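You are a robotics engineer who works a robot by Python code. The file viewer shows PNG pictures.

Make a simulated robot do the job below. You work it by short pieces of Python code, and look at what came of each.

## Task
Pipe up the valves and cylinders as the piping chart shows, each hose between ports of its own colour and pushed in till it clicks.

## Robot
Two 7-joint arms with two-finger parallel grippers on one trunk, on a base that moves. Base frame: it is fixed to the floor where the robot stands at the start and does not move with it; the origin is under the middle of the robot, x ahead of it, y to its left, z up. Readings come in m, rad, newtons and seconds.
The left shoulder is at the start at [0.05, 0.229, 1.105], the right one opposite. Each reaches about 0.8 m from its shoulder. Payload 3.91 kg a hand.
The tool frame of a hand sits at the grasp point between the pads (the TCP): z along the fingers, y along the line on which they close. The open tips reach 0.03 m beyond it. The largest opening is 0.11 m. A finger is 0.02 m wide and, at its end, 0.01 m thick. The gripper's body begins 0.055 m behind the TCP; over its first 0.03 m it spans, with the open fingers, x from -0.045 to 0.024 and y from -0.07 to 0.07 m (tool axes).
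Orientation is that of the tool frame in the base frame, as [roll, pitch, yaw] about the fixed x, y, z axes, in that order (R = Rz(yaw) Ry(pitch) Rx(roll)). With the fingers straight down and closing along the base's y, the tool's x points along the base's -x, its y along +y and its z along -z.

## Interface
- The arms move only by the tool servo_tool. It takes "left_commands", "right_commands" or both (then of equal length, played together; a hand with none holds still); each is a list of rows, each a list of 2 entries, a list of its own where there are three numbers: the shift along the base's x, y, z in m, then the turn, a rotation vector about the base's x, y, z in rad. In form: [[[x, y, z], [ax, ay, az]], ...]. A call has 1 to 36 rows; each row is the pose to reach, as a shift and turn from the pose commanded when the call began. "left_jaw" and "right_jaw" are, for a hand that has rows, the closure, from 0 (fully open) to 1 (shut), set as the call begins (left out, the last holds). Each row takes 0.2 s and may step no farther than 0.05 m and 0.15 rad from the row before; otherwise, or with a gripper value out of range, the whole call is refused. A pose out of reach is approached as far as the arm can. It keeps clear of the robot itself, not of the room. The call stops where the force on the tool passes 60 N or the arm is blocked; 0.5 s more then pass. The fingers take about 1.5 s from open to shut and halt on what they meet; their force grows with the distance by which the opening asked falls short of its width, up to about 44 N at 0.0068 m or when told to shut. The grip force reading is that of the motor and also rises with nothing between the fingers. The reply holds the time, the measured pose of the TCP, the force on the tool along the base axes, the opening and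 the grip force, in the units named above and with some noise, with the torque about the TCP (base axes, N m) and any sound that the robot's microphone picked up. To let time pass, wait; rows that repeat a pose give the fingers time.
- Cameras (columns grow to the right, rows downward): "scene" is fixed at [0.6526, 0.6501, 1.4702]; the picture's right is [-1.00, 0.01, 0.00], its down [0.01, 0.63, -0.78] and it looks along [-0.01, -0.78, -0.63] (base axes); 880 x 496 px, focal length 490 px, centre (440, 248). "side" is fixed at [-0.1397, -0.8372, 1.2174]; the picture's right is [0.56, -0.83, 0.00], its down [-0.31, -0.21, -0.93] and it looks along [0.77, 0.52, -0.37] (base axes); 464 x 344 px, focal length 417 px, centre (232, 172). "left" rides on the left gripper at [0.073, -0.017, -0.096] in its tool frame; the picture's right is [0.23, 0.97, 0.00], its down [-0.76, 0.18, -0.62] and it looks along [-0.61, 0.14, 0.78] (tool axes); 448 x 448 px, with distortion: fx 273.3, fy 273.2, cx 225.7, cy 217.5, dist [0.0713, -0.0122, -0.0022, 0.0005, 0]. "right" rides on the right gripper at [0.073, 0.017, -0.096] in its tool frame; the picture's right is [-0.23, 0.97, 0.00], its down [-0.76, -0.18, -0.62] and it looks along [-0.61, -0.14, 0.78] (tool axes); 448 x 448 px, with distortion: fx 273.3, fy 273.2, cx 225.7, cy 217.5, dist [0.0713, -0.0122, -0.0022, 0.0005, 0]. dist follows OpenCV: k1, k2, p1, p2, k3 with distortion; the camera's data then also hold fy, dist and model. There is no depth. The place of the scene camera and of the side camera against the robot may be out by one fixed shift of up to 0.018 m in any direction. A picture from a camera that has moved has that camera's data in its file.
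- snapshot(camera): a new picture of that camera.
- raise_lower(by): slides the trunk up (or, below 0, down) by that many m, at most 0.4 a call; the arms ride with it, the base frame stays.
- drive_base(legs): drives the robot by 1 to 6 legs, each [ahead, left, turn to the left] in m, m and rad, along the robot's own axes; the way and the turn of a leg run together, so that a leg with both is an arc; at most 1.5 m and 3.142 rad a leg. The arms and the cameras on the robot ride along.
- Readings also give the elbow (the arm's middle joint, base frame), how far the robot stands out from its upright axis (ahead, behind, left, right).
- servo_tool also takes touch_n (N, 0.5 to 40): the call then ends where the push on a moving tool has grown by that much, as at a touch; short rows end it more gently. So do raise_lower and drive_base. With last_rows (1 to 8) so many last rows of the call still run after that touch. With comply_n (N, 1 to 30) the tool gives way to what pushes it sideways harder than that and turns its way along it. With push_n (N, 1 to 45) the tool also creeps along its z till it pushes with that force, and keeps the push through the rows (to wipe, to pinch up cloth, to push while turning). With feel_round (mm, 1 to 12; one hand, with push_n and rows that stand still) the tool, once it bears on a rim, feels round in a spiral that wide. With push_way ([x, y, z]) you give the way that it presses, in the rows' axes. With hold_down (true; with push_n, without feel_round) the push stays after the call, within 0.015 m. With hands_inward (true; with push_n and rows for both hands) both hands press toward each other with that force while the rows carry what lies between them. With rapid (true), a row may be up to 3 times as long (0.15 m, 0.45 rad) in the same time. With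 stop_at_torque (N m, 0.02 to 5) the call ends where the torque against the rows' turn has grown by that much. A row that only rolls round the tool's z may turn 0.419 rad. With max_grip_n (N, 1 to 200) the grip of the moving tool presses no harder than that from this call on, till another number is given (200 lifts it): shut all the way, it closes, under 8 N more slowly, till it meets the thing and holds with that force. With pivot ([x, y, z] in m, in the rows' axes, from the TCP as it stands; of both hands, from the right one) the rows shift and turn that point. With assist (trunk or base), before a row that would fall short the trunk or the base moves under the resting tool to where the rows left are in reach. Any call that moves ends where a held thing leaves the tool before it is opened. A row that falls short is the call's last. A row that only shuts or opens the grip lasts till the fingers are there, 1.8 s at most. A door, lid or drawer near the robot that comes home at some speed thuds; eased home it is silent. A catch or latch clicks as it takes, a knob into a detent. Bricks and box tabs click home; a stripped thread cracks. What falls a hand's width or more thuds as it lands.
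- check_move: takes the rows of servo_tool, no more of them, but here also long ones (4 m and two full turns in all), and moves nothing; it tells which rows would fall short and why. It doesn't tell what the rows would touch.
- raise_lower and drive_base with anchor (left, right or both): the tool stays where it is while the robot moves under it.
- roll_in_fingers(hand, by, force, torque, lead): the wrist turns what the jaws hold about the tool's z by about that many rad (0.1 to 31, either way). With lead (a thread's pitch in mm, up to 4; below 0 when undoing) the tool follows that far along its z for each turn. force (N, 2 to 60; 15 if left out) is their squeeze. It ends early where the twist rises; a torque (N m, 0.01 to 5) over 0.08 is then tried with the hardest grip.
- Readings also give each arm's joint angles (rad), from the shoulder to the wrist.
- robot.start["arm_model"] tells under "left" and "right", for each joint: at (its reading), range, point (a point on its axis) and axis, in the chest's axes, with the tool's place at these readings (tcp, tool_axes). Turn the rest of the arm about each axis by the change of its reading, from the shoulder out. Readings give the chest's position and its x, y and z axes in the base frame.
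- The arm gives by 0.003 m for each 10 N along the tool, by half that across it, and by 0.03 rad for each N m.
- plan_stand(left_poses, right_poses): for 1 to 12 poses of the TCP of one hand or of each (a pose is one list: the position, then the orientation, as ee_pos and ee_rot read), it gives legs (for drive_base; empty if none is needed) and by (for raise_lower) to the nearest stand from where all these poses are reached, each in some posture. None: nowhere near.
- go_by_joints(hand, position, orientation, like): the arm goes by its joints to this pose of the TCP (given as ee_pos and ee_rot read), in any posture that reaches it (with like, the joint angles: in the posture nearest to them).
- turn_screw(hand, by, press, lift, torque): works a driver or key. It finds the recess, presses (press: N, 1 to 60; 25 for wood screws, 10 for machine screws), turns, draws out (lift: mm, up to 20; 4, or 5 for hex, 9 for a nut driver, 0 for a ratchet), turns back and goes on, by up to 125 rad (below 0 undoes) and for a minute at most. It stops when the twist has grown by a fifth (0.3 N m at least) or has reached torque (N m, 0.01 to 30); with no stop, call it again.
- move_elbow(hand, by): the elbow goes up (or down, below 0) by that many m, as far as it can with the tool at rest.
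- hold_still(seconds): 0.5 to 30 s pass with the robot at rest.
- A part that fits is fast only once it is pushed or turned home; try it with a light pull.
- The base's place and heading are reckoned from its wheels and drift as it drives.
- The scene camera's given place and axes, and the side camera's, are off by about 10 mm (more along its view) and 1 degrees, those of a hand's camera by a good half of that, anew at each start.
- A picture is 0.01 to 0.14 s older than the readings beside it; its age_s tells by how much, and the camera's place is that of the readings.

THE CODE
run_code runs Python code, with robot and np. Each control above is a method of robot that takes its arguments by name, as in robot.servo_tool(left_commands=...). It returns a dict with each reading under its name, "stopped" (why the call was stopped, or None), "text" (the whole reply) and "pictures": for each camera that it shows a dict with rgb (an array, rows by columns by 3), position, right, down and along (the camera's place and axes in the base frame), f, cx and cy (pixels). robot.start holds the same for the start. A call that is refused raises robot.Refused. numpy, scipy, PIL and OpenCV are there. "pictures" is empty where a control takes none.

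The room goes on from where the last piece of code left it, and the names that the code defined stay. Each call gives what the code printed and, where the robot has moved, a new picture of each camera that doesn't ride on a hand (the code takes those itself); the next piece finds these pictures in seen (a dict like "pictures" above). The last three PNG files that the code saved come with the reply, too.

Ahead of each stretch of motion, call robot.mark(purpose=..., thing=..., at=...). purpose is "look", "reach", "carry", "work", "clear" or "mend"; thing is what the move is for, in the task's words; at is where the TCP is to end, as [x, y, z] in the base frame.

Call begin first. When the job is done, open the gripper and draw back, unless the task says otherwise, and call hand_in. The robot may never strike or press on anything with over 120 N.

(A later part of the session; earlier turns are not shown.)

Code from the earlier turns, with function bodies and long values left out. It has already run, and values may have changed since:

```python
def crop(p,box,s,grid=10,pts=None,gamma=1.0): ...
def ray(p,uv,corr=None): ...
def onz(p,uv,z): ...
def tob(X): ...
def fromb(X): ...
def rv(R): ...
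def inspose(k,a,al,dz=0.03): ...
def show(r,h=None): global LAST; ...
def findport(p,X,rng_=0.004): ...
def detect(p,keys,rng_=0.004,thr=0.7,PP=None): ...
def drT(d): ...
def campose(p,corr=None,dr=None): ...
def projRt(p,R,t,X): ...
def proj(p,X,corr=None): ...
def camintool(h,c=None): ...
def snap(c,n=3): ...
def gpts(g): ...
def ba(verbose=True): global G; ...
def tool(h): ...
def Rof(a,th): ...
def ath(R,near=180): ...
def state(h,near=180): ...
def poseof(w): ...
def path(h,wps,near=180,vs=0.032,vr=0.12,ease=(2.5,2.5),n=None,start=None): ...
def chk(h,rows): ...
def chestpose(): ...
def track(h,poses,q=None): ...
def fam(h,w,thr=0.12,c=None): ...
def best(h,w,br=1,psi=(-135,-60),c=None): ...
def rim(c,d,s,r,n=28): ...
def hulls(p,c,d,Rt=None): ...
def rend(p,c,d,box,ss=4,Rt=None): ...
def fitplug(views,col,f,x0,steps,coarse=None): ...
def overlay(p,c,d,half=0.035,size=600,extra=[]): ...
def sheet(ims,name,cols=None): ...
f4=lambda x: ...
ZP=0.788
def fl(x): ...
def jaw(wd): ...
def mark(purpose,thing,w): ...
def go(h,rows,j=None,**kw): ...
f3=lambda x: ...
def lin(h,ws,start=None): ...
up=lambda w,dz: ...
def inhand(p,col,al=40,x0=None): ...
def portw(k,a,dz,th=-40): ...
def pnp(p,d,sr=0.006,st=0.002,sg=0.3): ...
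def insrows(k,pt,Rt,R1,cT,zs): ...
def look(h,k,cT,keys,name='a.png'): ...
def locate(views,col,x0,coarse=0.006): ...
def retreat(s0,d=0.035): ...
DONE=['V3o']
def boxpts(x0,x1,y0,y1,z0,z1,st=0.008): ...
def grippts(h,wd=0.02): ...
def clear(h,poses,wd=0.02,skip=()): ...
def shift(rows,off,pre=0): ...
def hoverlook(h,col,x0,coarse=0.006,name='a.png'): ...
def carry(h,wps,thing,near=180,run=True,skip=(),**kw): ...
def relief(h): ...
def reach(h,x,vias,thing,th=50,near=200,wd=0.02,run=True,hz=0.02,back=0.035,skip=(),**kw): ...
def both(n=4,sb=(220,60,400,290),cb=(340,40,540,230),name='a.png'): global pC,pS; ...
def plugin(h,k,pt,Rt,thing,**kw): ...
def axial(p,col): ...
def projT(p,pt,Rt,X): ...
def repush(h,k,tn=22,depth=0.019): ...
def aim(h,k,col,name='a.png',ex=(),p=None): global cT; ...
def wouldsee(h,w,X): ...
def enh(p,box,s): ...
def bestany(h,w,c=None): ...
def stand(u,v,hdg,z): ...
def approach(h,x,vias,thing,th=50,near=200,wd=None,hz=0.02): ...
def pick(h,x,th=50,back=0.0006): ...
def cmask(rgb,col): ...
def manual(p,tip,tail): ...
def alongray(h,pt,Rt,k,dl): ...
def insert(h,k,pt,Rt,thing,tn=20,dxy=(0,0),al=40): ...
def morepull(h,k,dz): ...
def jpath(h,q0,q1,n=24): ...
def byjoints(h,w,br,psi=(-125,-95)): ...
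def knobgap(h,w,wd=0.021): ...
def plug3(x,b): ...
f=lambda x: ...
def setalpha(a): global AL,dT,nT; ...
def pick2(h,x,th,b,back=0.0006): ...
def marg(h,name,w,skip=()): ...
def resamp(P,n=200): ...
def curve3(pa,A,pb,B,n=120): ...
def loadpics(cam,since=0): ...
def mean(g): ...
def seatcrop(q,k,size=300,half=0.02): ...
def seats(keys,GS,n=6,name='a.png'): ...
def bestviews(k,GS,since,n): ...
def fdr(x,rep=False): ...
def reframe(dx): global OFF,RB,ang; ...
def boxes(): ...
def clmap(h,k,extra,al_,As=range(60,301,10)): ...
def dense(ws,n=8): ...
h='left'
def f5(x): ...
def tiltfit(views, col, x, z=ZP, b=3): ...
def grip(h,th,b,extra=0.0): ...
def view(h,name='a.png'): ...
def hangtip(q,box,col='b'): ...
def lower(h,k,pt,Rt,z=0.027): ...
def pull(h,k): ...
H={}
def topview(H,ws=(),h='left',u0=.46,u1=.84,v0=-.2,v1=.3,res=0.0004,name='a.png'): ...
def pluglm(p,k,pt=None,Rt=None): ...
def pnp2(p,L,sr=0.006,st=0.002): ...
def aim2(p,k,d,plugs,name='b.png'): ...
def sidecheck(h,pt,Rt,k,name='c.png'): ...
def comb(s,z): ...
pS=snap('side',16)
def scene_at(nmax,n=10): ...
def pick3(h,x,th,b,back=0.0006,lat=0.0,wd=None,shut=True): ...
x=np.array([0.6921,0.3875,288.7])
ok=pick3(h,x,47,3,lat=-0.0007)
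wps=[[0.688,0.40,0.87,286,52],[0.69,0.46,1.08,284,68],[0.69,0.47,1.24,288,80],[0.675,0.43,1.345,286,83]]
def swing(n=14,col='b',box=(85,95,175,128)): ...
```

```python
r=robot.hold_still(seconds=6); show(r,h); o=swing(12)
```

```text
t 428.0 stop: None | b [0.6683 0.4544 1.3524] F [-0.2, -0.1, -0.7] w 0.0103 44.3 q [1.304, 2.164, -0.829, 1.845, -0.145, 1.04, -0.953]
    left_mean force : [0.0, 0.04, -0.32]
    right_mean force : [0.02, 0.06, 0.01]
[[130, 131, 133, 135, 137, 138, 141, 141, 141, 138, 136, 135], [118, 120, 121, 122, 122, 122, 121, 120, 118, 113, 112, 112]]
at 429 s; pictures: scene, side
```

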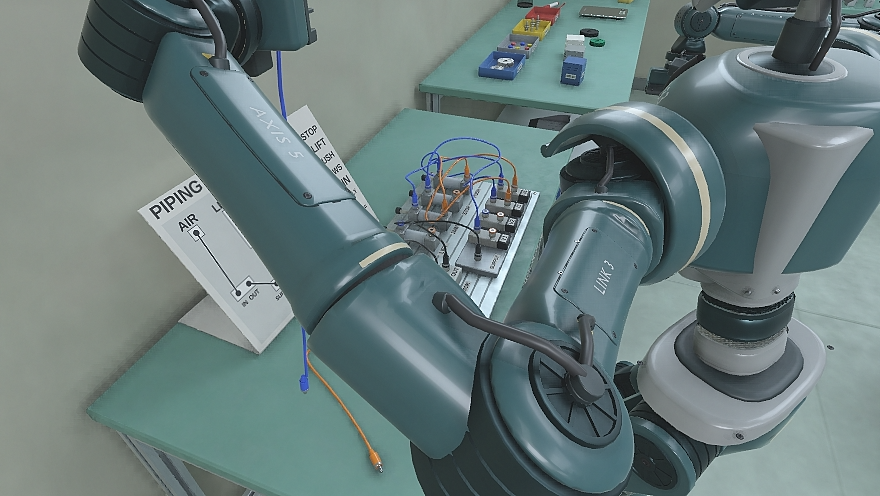

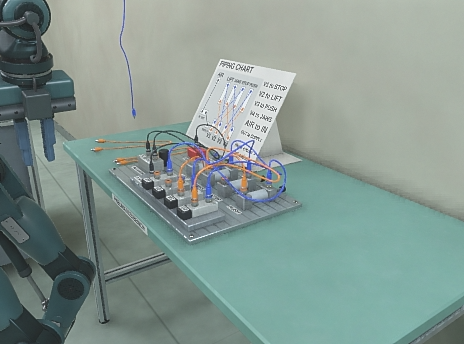

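```python
s0=state(h,286); c=s0[:3]+[-0.022,0.038,-0.477]; print(s0,proj(pS,fromb(c)))
t_,v_=ray(pS,(135.3,116.8)); X=t_+v_*((fromb(c)-t_)@v_); print(tob(X)-s0[:3])
for a in (160,170,180,200,210,220,110,100):
    w=portw('LIFTb',a,0.009); print(a,clear(h,[poseof(w)],0.02,('LIFTb',)),round(best(h,w,1)[0],2))
H['kAIR']=H['kAIR'][:1]; topview(H,[portw('LIFTb',165,0.011)])
```

```text
[  0.6757   0.4304   1.3469 286.2291  83.0345] [[133.1021 119.859 ]]
[-0.0138  0.0373 -0.4677]
160 {'body': (47.9, 'JAWSoplug', 0), 'cam': (17.9, 'SUPPLYplug', 0), 'wrist': (63.5, 'OUTplug', 0), 'fing': (8.3, 'LIFT', 0)} 0.36
170 {'body': (34.6, 'JAWSoplug', 0), 'cam': (19.7, 'SUPPLYplug', 0), 'wrist': (60.2, 'V1bplug', 0), 'fing': (8.3, 'LIFT', 0)} 0.43
180 {'body': (25.7, 'JAWSoplug', 0), 'cam': (-0.7, 'V1bplug', 0), 'wrist': (60.7, 'V1bplug', 0), 'fing': (8.3, 'LIFT', 0)} 0.49
200 {'body': (26.2, 'JAWSoplug', 0), 'cam': (7.5, 'V1bplug', 0), 'wrist': (57.2, 'JAWSoplug', 0), 'fing': (8.3, 'LIFT', 0)} 0.52
210 {'body': (30.0, 'JAWSoplug', 0), 'cam': (27.5, 'JAWSoplug', 0), 'wrist': (54.4, 'JAWSoplug', 0), 'fing': (8.3, 'LIFT', 0)} 0.49
220 {'body': (27.5, 'JAWSbplug', 0), 'cam': (25.0, 'JAWSoplug', 0), 'wrist': (53.6, 'JAWSoplug', 0), 'fing': (8.3, 'LIFT', 0)} 0.46
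110 {'body': (39.2, 'AIRplug', 0), 'cam': (24.6, 'knob', 0), 'wrist': (57.4, 'AIRplug', 0), 'fing': (8.3, 'LIFT', 0)} 0.45
100 {'body': (45.0, 'AIRplug', 0), 'cam': (31.6, 'AIRplug', 0), 'wrist': (57.1, 'AIRplug', 0), 'fing': (8.3, 'LIFT', 0)} 0.17
at 433 s; pictures: a.png
```

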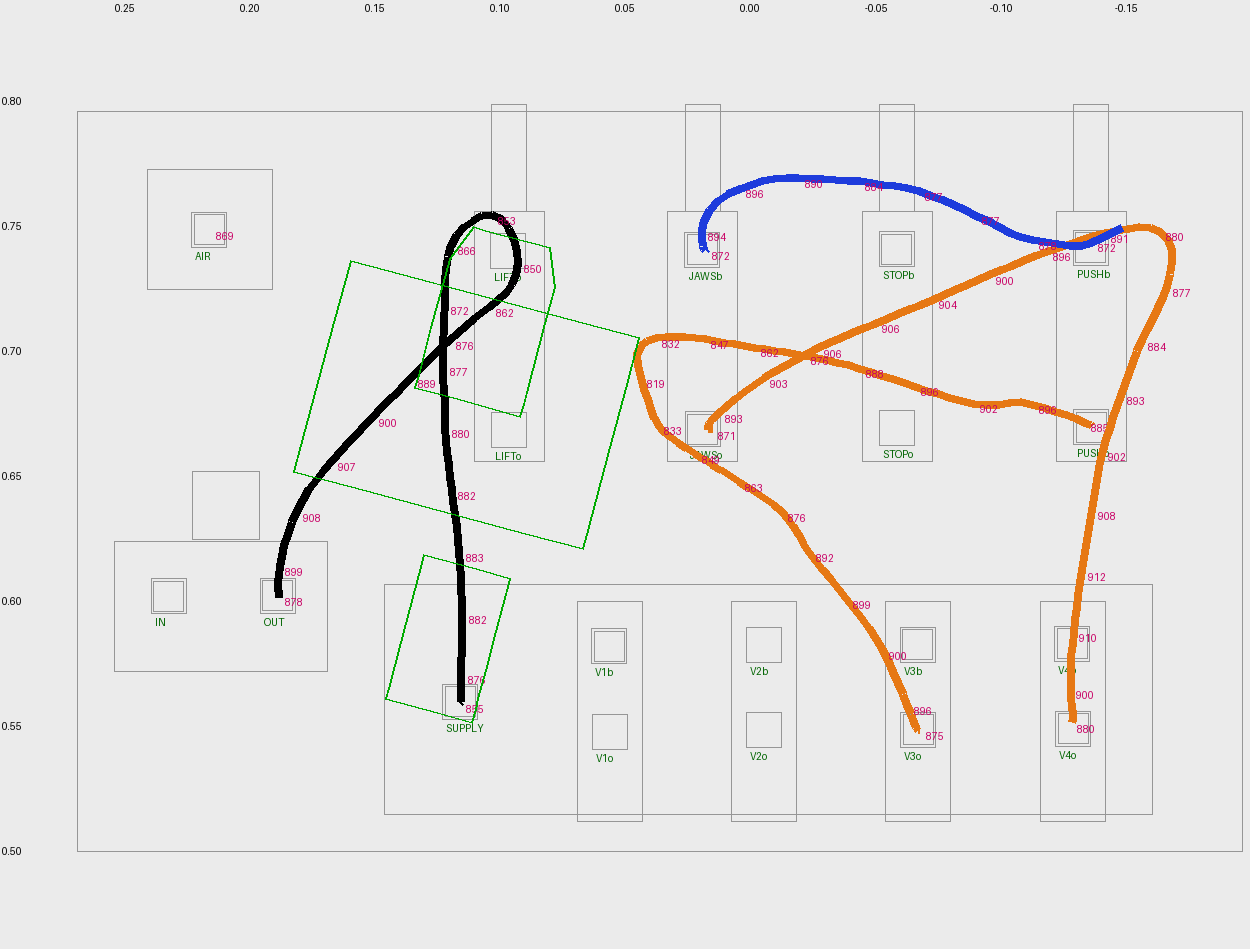

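```python
wL=np.array([0.597,0.390,1.288,283,82]); rows1,po1=path(h,[wL],near=280,vs=0.02,ease=(2.5,3))
slow=[up(wL,-dz) for dz in (.003,.006,.009,.012,.015,.018,.021,.025)]
rows1=rows1+lin(h,slow); st=poseof(slow[-1])
wT=portw('LIFTb',213,0.036)
wps=[[0.615,0.31,1.205,270,62],[0.67,0.20,1.11,245,20],[0.73,0.112,0.995,220,-24],up(wT,0.016)]
rows2,po2=path(h,wps,near=250,start=st,vs=0.028,ease=(1.5,2.5)); p0,R0=tool(h)
rows=rows1+[[fl(p_-p0),fl(rv(R_@R0.T))] for p_,R_ in po2]; T=track(h,po1+[st]+po2)
print(len(rows1),len(rows),[float(round(t[1],2)) for t in T]); print(chk(h,rows[:36]),chk(h,rows[::2]),clear(h,po2,0.012))
```

```text
16 41 [0.4, 0.39, 0.36, 0.33, 0.31, 0.29, 0.27, 0.27, 0.24, 0.26, 0.26, 0.27, 0.3, 0.33, 0.38, 0.43, 0.48, 0.5, 0.41, 0.34, 0.3, 0.27, 0.26, 0.25, 0.26, 0.28, 0.3, 0.32, 0.35, 0.38, 0.4, 0.42, 0.43, 0.43]
every row is in reach every row is in reach {'body': (69.1, 'JAWSoplug', 24), 'cam': (55.8, 'V1bplug', 24), 'wrist': (96.6, 'JAWSoplug', 24), 'fing': (40.4, 'LIFTb', 24)}
at 438 s; pictures: scene, side
```

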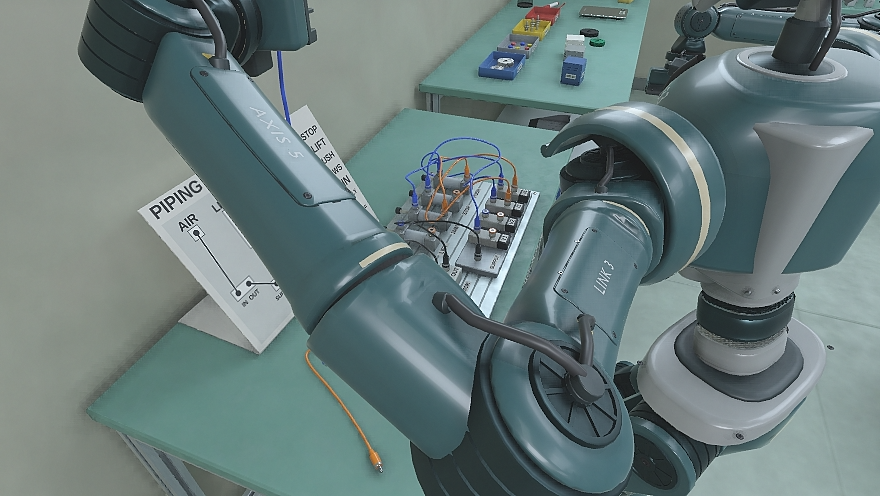

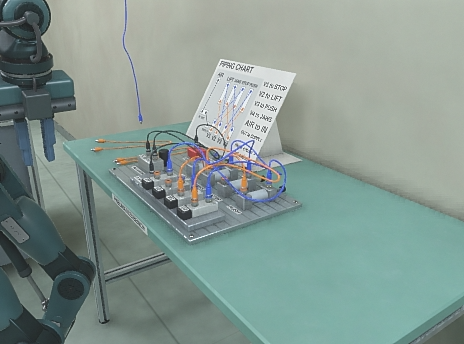

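```python
mark('carry','blue hose to LIFT',wps[-1]); r=go(h,rows1); pS=snap('side',3)
sheet([crop(pS,(70,100,190,180),9,grid=10)],'a.png'); print([proj(pS,fromb([0.585,v,0.782]))[0] for v in (0.38,0.425,0.47)])
```

```text
t 441.2 stop: None | b [0.5887 0.4124 1.2716] F [0.7, -0.1, 0.3] w 0.0103 44.8 q [1.517, 2.381, -1.119, 2.257, -0.119, 0.927, -1.077]
    left joints allow a turn about the tool's z of : [2.618, -4.538]
[array([125.3905, 156.1708]), array([120.3059, 152.3406]), array([115.4776, 148.7034])]
at 442 s; pictures: scene, side, a.png
```

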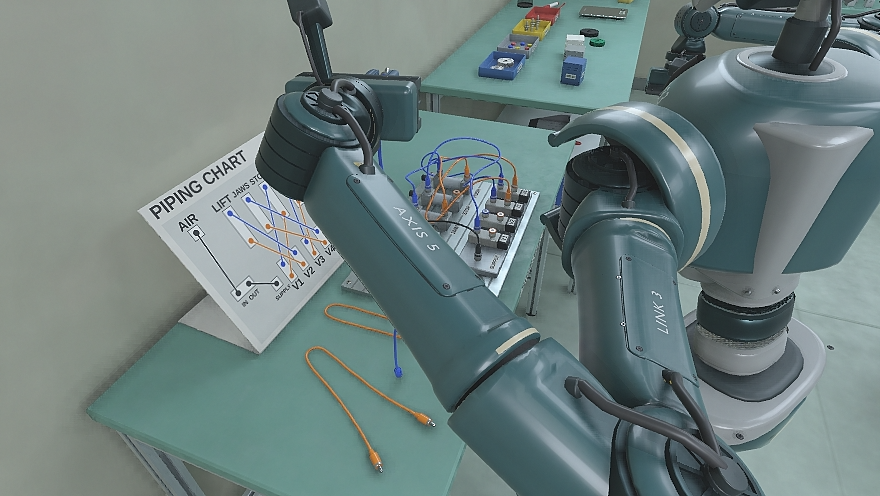

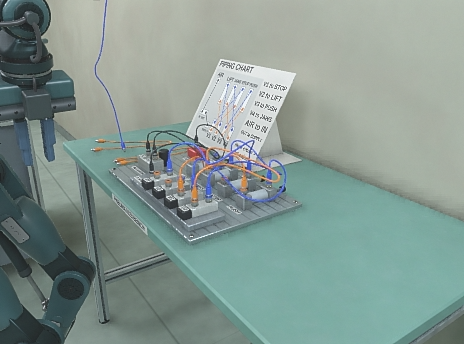

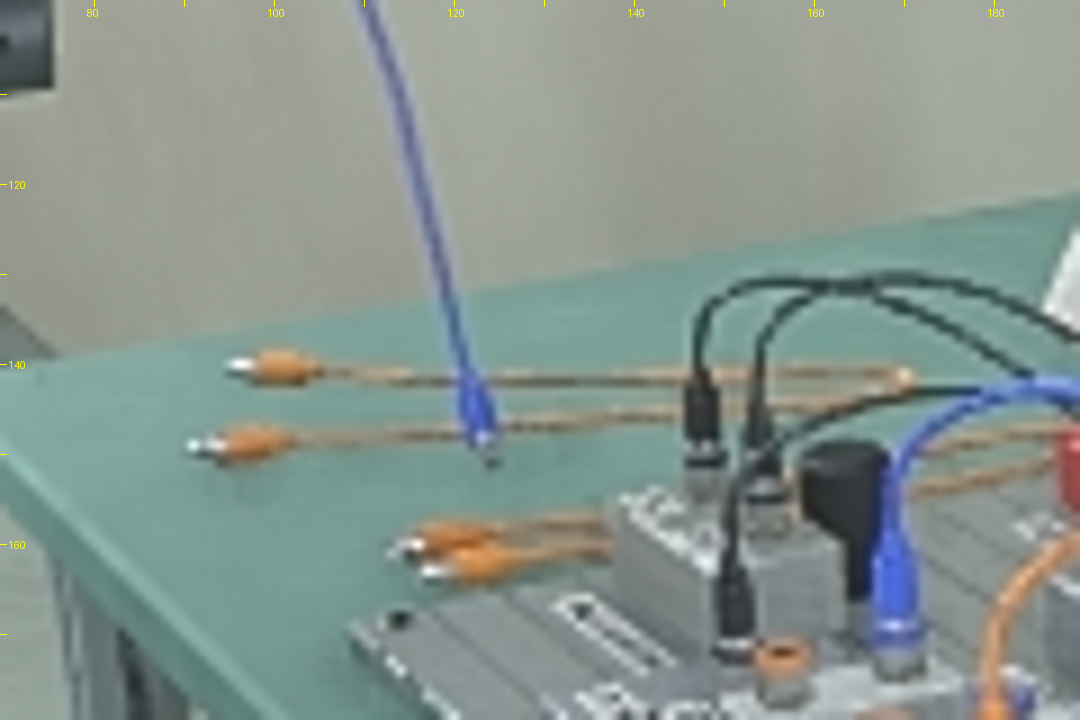

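```python
wps=[[0.66,0.285,1.225,272,66],[0.715,0.175,1.14,250,22],[0.739,0.108,1.02,222,-24],up(wT,0.016)]
if carry(h,wps,'blue hose to LIFT',near=250,vs=0.028): p,pt,Rt,d=aim(h,'LIFTb','b')
```

```text
28 every row is in reach {'body': (69.1, 'JAWSoplug', 25), 'cam': (55.8, 'V1bplug', 25), 'wrist': (96.6, 'JAWSoplug', 25), 'fing': (40.4, 'LIFTb', 25)}
t 447.5 stop: None | b [0.7237 0.0858 0.904 ] F [-1.6, 0.3, 0.3] w 0.0103 43.9 q [1.531, 0.265, -1.946, 1.351, -2.049, 1.651, -0.817]
    left joints allow a turn about the tool's z of : [2.269, -4.189]
['LIFTo', 'LIFTb'] rms 0.0 rot [-0.1167  0.275   0.1481] shift [-0.5551 -0.0616 -0.757 ] sd [0.2918 0.4844 0.3759] 
axial 0.4 plug-port mm [ 0.8518  1.0548 48.7926] [212.8 -39.7]
at 448 s; pictures: scene, side, a.png
```

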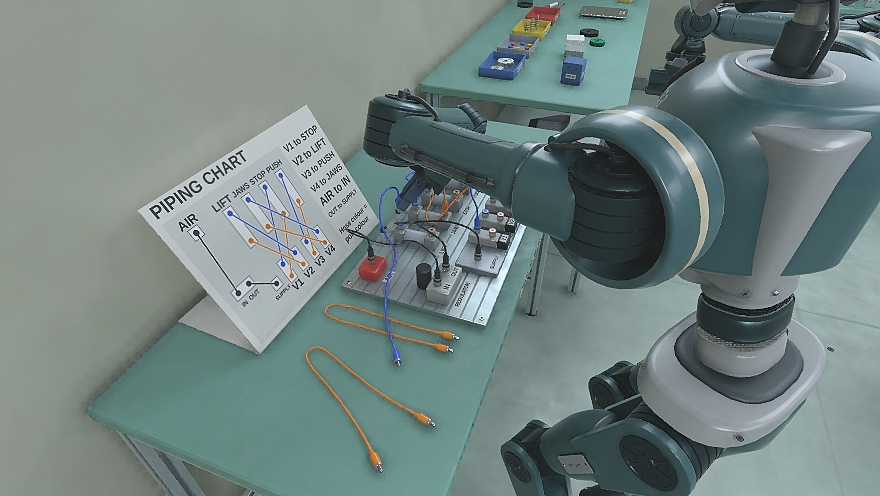

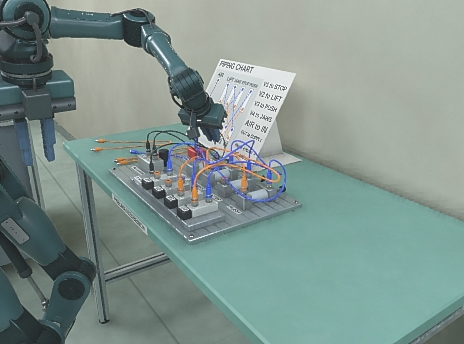

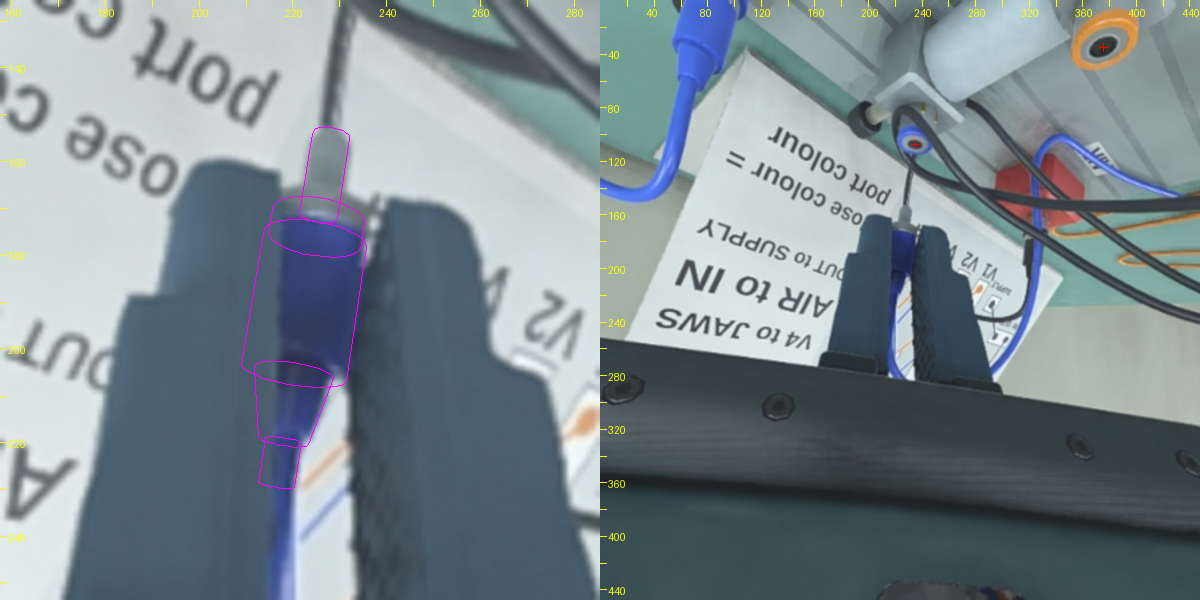

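```python
p=snap(h,8); pS=snap('side',12); pC=snap('scene',12)
sheet([crop(p,(205,65,305,165),9,grid=10,gamma=.6),crop(pS,(198,138,232,170),20,grid=2,gamma=.8),crop(pC,(384,206,430,240),16,grid=2,gamma=.8)],'b.png')
```

```text
at 448 s; pictures: none, as the robot has not moved
```

View /workdir/runs/start0/b.png

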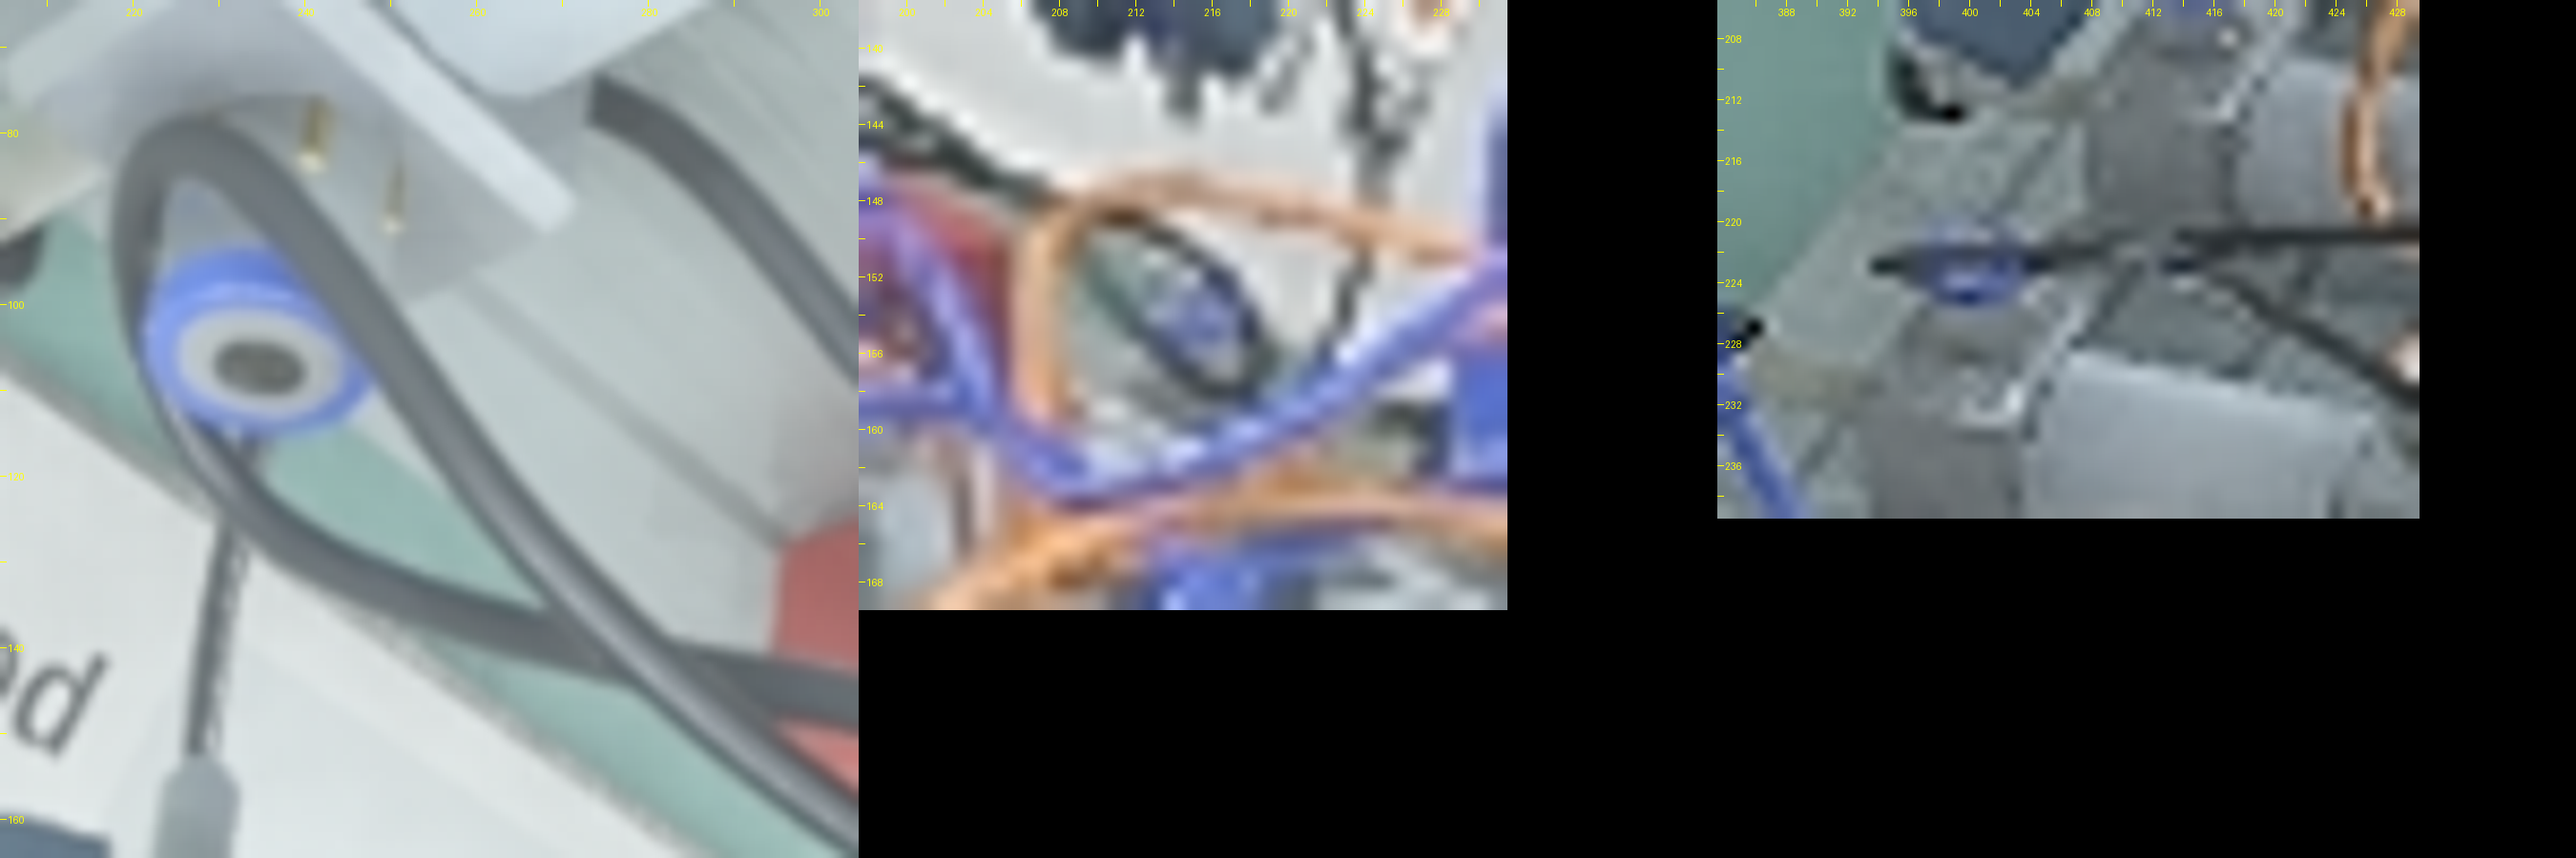

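```python
t0_,va=ray(pC,(395,222.9)); _,vb=ray(pC,(408,222.1)); n_=np.cross(va,vb)
def hp(uv):
    t_,v_=ray(p,uv); return t_+v_*((t0_-t_)@n_)/(v_@n_)
oo=onz(p,(234.8,107.5),0.84)
for uv in [(226,81.5),(220.5,90),(220.8,101),(224,112),(230,122),(238,129),(250,135),(270,140),(233,86),(244,101),(255,117),(268,134)]:
    X=hp(uv); r_=tob(X-oo)*1000; print(uv,np.round(r_,1),'radius',round(np.hypot(*r_[:2]),1),np.round(proj(pS,X)[0],1))
```

```text
(226, 81.5) [ -3.8 -12.   -6.8] radius 12.6 [216.2 157.6]
(220.5, 90) [ 4.1 -8.9 -7.3] radius 9.8 [218.1 156.9]
(220.8, 101) [ 9.  -3.7 -5.6] radius 9.8 [218.6 155.4]
(224, 112) [11.7  2.  -2.7] radius 11.9 [218.3 153.7]
(230, 122) [11.4  7.6  1.1] radius 13.7 [217.1 151.9]
(238, 129) [ 7.6 11.6  5. ] radius 13.9 [215.1 150.4]
(250, 135) [-0.1 15.   9.7] radius 15.0 [212.1 149. ]
(270, 140) [-14.   17.4  15.8] radius 22.3 [207.3 147.6]
(233, 86) [-7.3 -9.6 -4.1] radius 12.1 [214.7 156.6]
(244, 101) [-9.7 -2.5  1.4] radius 10.0 [212.5 154.2]
(255, 117) [-11.7   5.4   7.2] radius 12.9 [210.3 151.5]
(268, 134) [-14.8  14.2  14. ] radius 20.5 [207.7 148.6]
at 448 s; pictures: none, as the robot has not moved
```

```python
p,pt,Rt,d=aim(h,'LIFTb','b',p=p)
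ok=plugin(h,'LIFTb',pt,Rt,'blue hose into LIFT',al=AL); p=view(h); print(ok)
```

```text
['LIFTo', 'LIFTb'] rms 0.0 rot [-0.1167  0.275   0.1481] shift [-0.5551 -0.0616 -0.757 ] sd [0.2918 0.4844 0.3759] 
axial 0.4 plug-port mm [ 0.8518  1.0548 48.7926] [212.8 -39.7]
t 451.3 stop: stopped in row 16 (left hand): the force on the tool changed by as much as was asked; the commanded pose now lies on the row's line, as far along as the tool got | b [0.7217 0.0845 0.8664] F [-0.1, 1.5, 2.4] w 0.0103 44.0 q [1.461, 0.218, -1.981, 1.267, -2.086, 1.611, -0.798]
    left joints allow a turn about the tool's z of : [2.269, -4.189]
    heard : snap
    stopped in row 16 (left hand) : the force on the tool changed by as much as was asked; the commanded pose now lies on the row's line, as far along as the tool got
height over port about 10.9 F [-0.663   1.3492  2.4   ]
t 452.1 stop: None | b [0.7218 0.085  0.8666] F [-0.1, 0.1, -1.1] w 0.0103 44.1 q [1.464, 0.23, -1.979, 1.286, -2.087, 1.599, -0.798]
    left_mean force : [0.48, -0.34, -1.52]
    right_mean force : [0.41, 0.35, -0.09]
    left joints allow a turn about the tool's z of : [2.269, -4.189]
NOT SURE [0.48, -0.34, -1.52] rose 0.2
False
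at 452 s; pictures: scene, side, a.png
```

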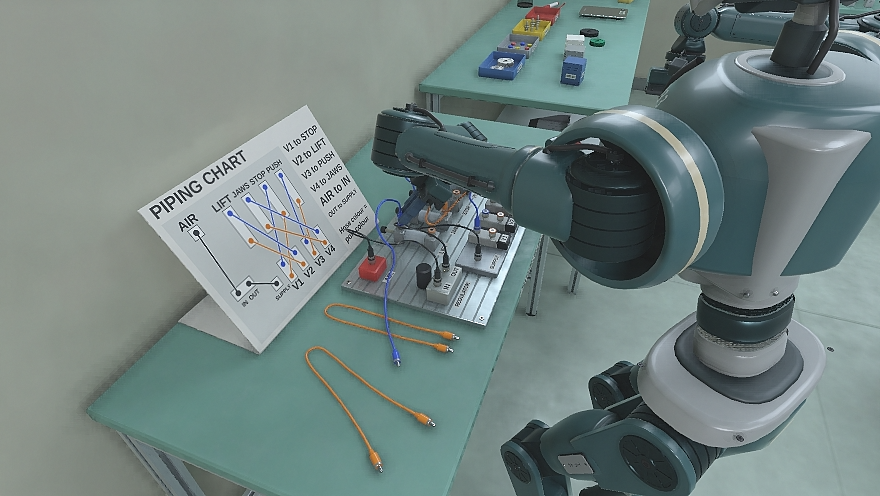

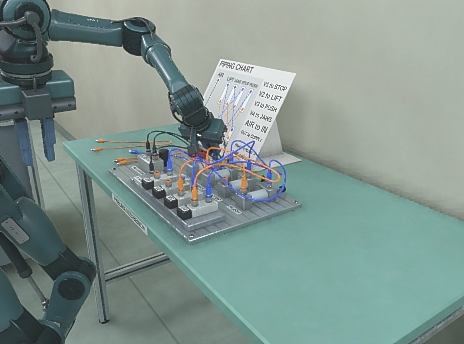

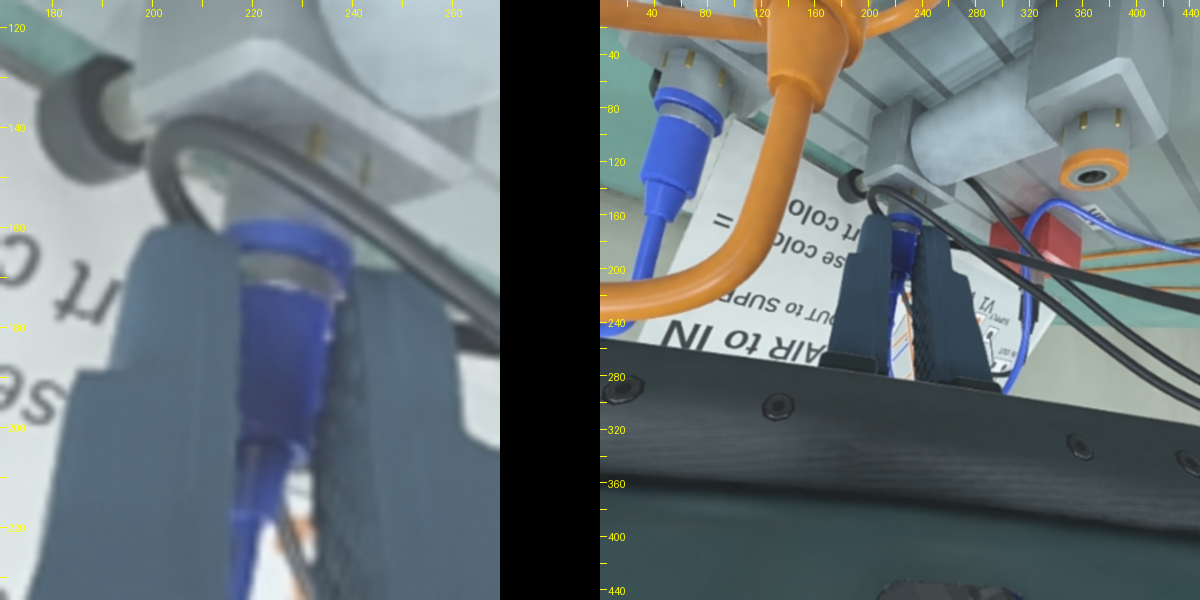

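```python
z0=LAST[h+'_ee_pos'][2]; r=go(h,[[[0,0,0.0012],[0,0,0]]]*3); F=r.get(h+'_mean force',r[h+'_contact_force']); print(F,round((r[h+'_ee_pos'][2]-z0)*1000,1))
if F[2]<-2.2 and 'pop' not in str(r.get('heard')): DONE.append('LIFTb')
pC=snap('scene',10); pS=snap('side',8)
x=locate([pC],'b',manual(pC,(398,367),(395,349)),0.003)
sheet([overlay(pC,*f3(x),half=.05),crop(pC,(350,190,490,380),4),crop(snap(h,3),(170,115,270,235),5,gamma=.7)],'a.png')
for th in (50,46): marg(h,'free',np.r_[x[:2],ZP,x[2],th]); print(clear(h,[poseof(np.r_[x[:2],ZP,x[2],th])]))
```

```text
t 452.8 stop: None | b [0.722  0.085  0.8667] F [-0.9, -0.7, -7.8] w 0.0103 43.8 q [1.466, 0.234, -1.976, 1.288, -2.084, 1.597, -0.799]
    left_mean force : [-0.19, -0.7, -7.61]
    right_mean force : [-0.25, -0.32, -0.28]
    left joints allow a turn about the tool's z of : [2.269, -4.189]
[-0.19, -0.7, -7.61] 0.1
manual [  0.6158   0.3874 122.7289] 0.03883543517029533
plug [  0.6171   0.3866 127.92  ] 0.66
free [128.  50.] br0 0.36 [ 1.41  0.81 -2.19  1.48  1.82 -1.65  0.31] br1 0.19 [-1.48  1.8  -2.81] (16.5, 'reg') (16.5, 'reg') (103.5, 'INplug')
{'body': (16.5, 'reg', 0), 'cam': (103.5, 'INplug', 0), 'wrist': (40.1, 'knob', 0), 'fing': (65.1, 'board', 0)}
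free [128.  46.] br0 0.39 [ 1.41  0.86 -2.15  1.55  1.76 -1.62  0.33] br1 0.21 [-1.53  1.77 -2.79] (18.1, 'reg') (18.1, 'reg') (111.1, 'INplug')
{'body': (18.1, 'reg', 0), 'cam': (111.1, 'INplug', 0), 'wrist': (46.2, 'knob', 0), 'fing': (69.9, 'board', 0)}
at 453 s; pictures: scene, side, a.png
```

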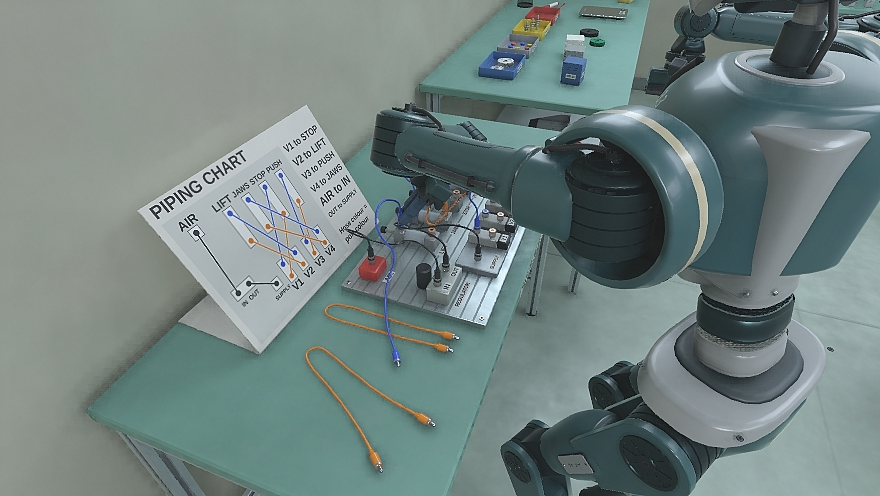

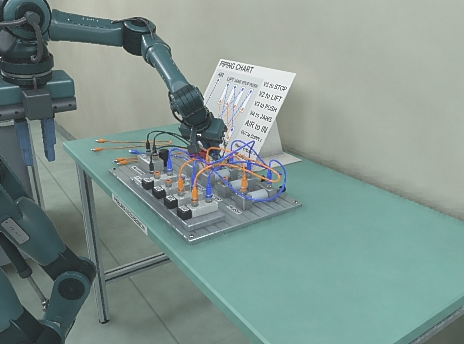

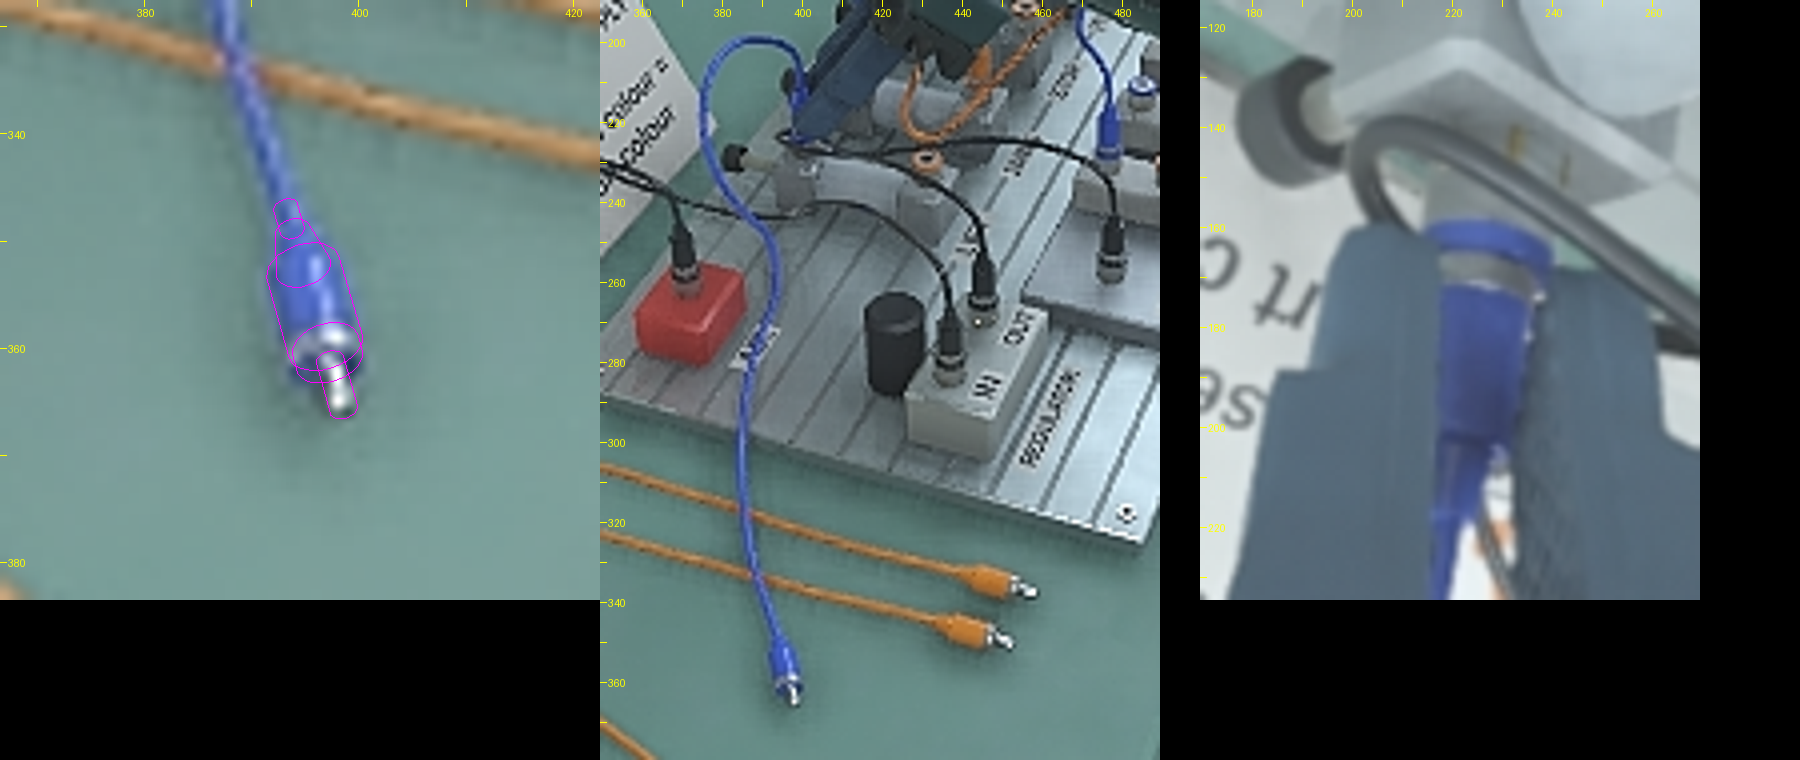

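```python
import inspect
from PIL import Image
pC=snap('scene',6); pS=snap('side',6); pL=snap('left',3)
Image.fromarray(np.clip(pC['rgb'],0,255).astype(np.uint8)).resize((1760,992),Image.LANCZOS).save('a.png')
Image.fromarray(np.clip(pS['rgb'],0,255).astype(np.uint8)).resize((1392,1032),Image.LANCZOS).save('b.png')
Image.fromarray(np.clip(pL['rgb'],0,255).astype(np.uint8)).resize((896,896),Image.LANCZOS).save('c.png')
```

```text
at 453 s; pictures: a.png, b.png, c.png
```

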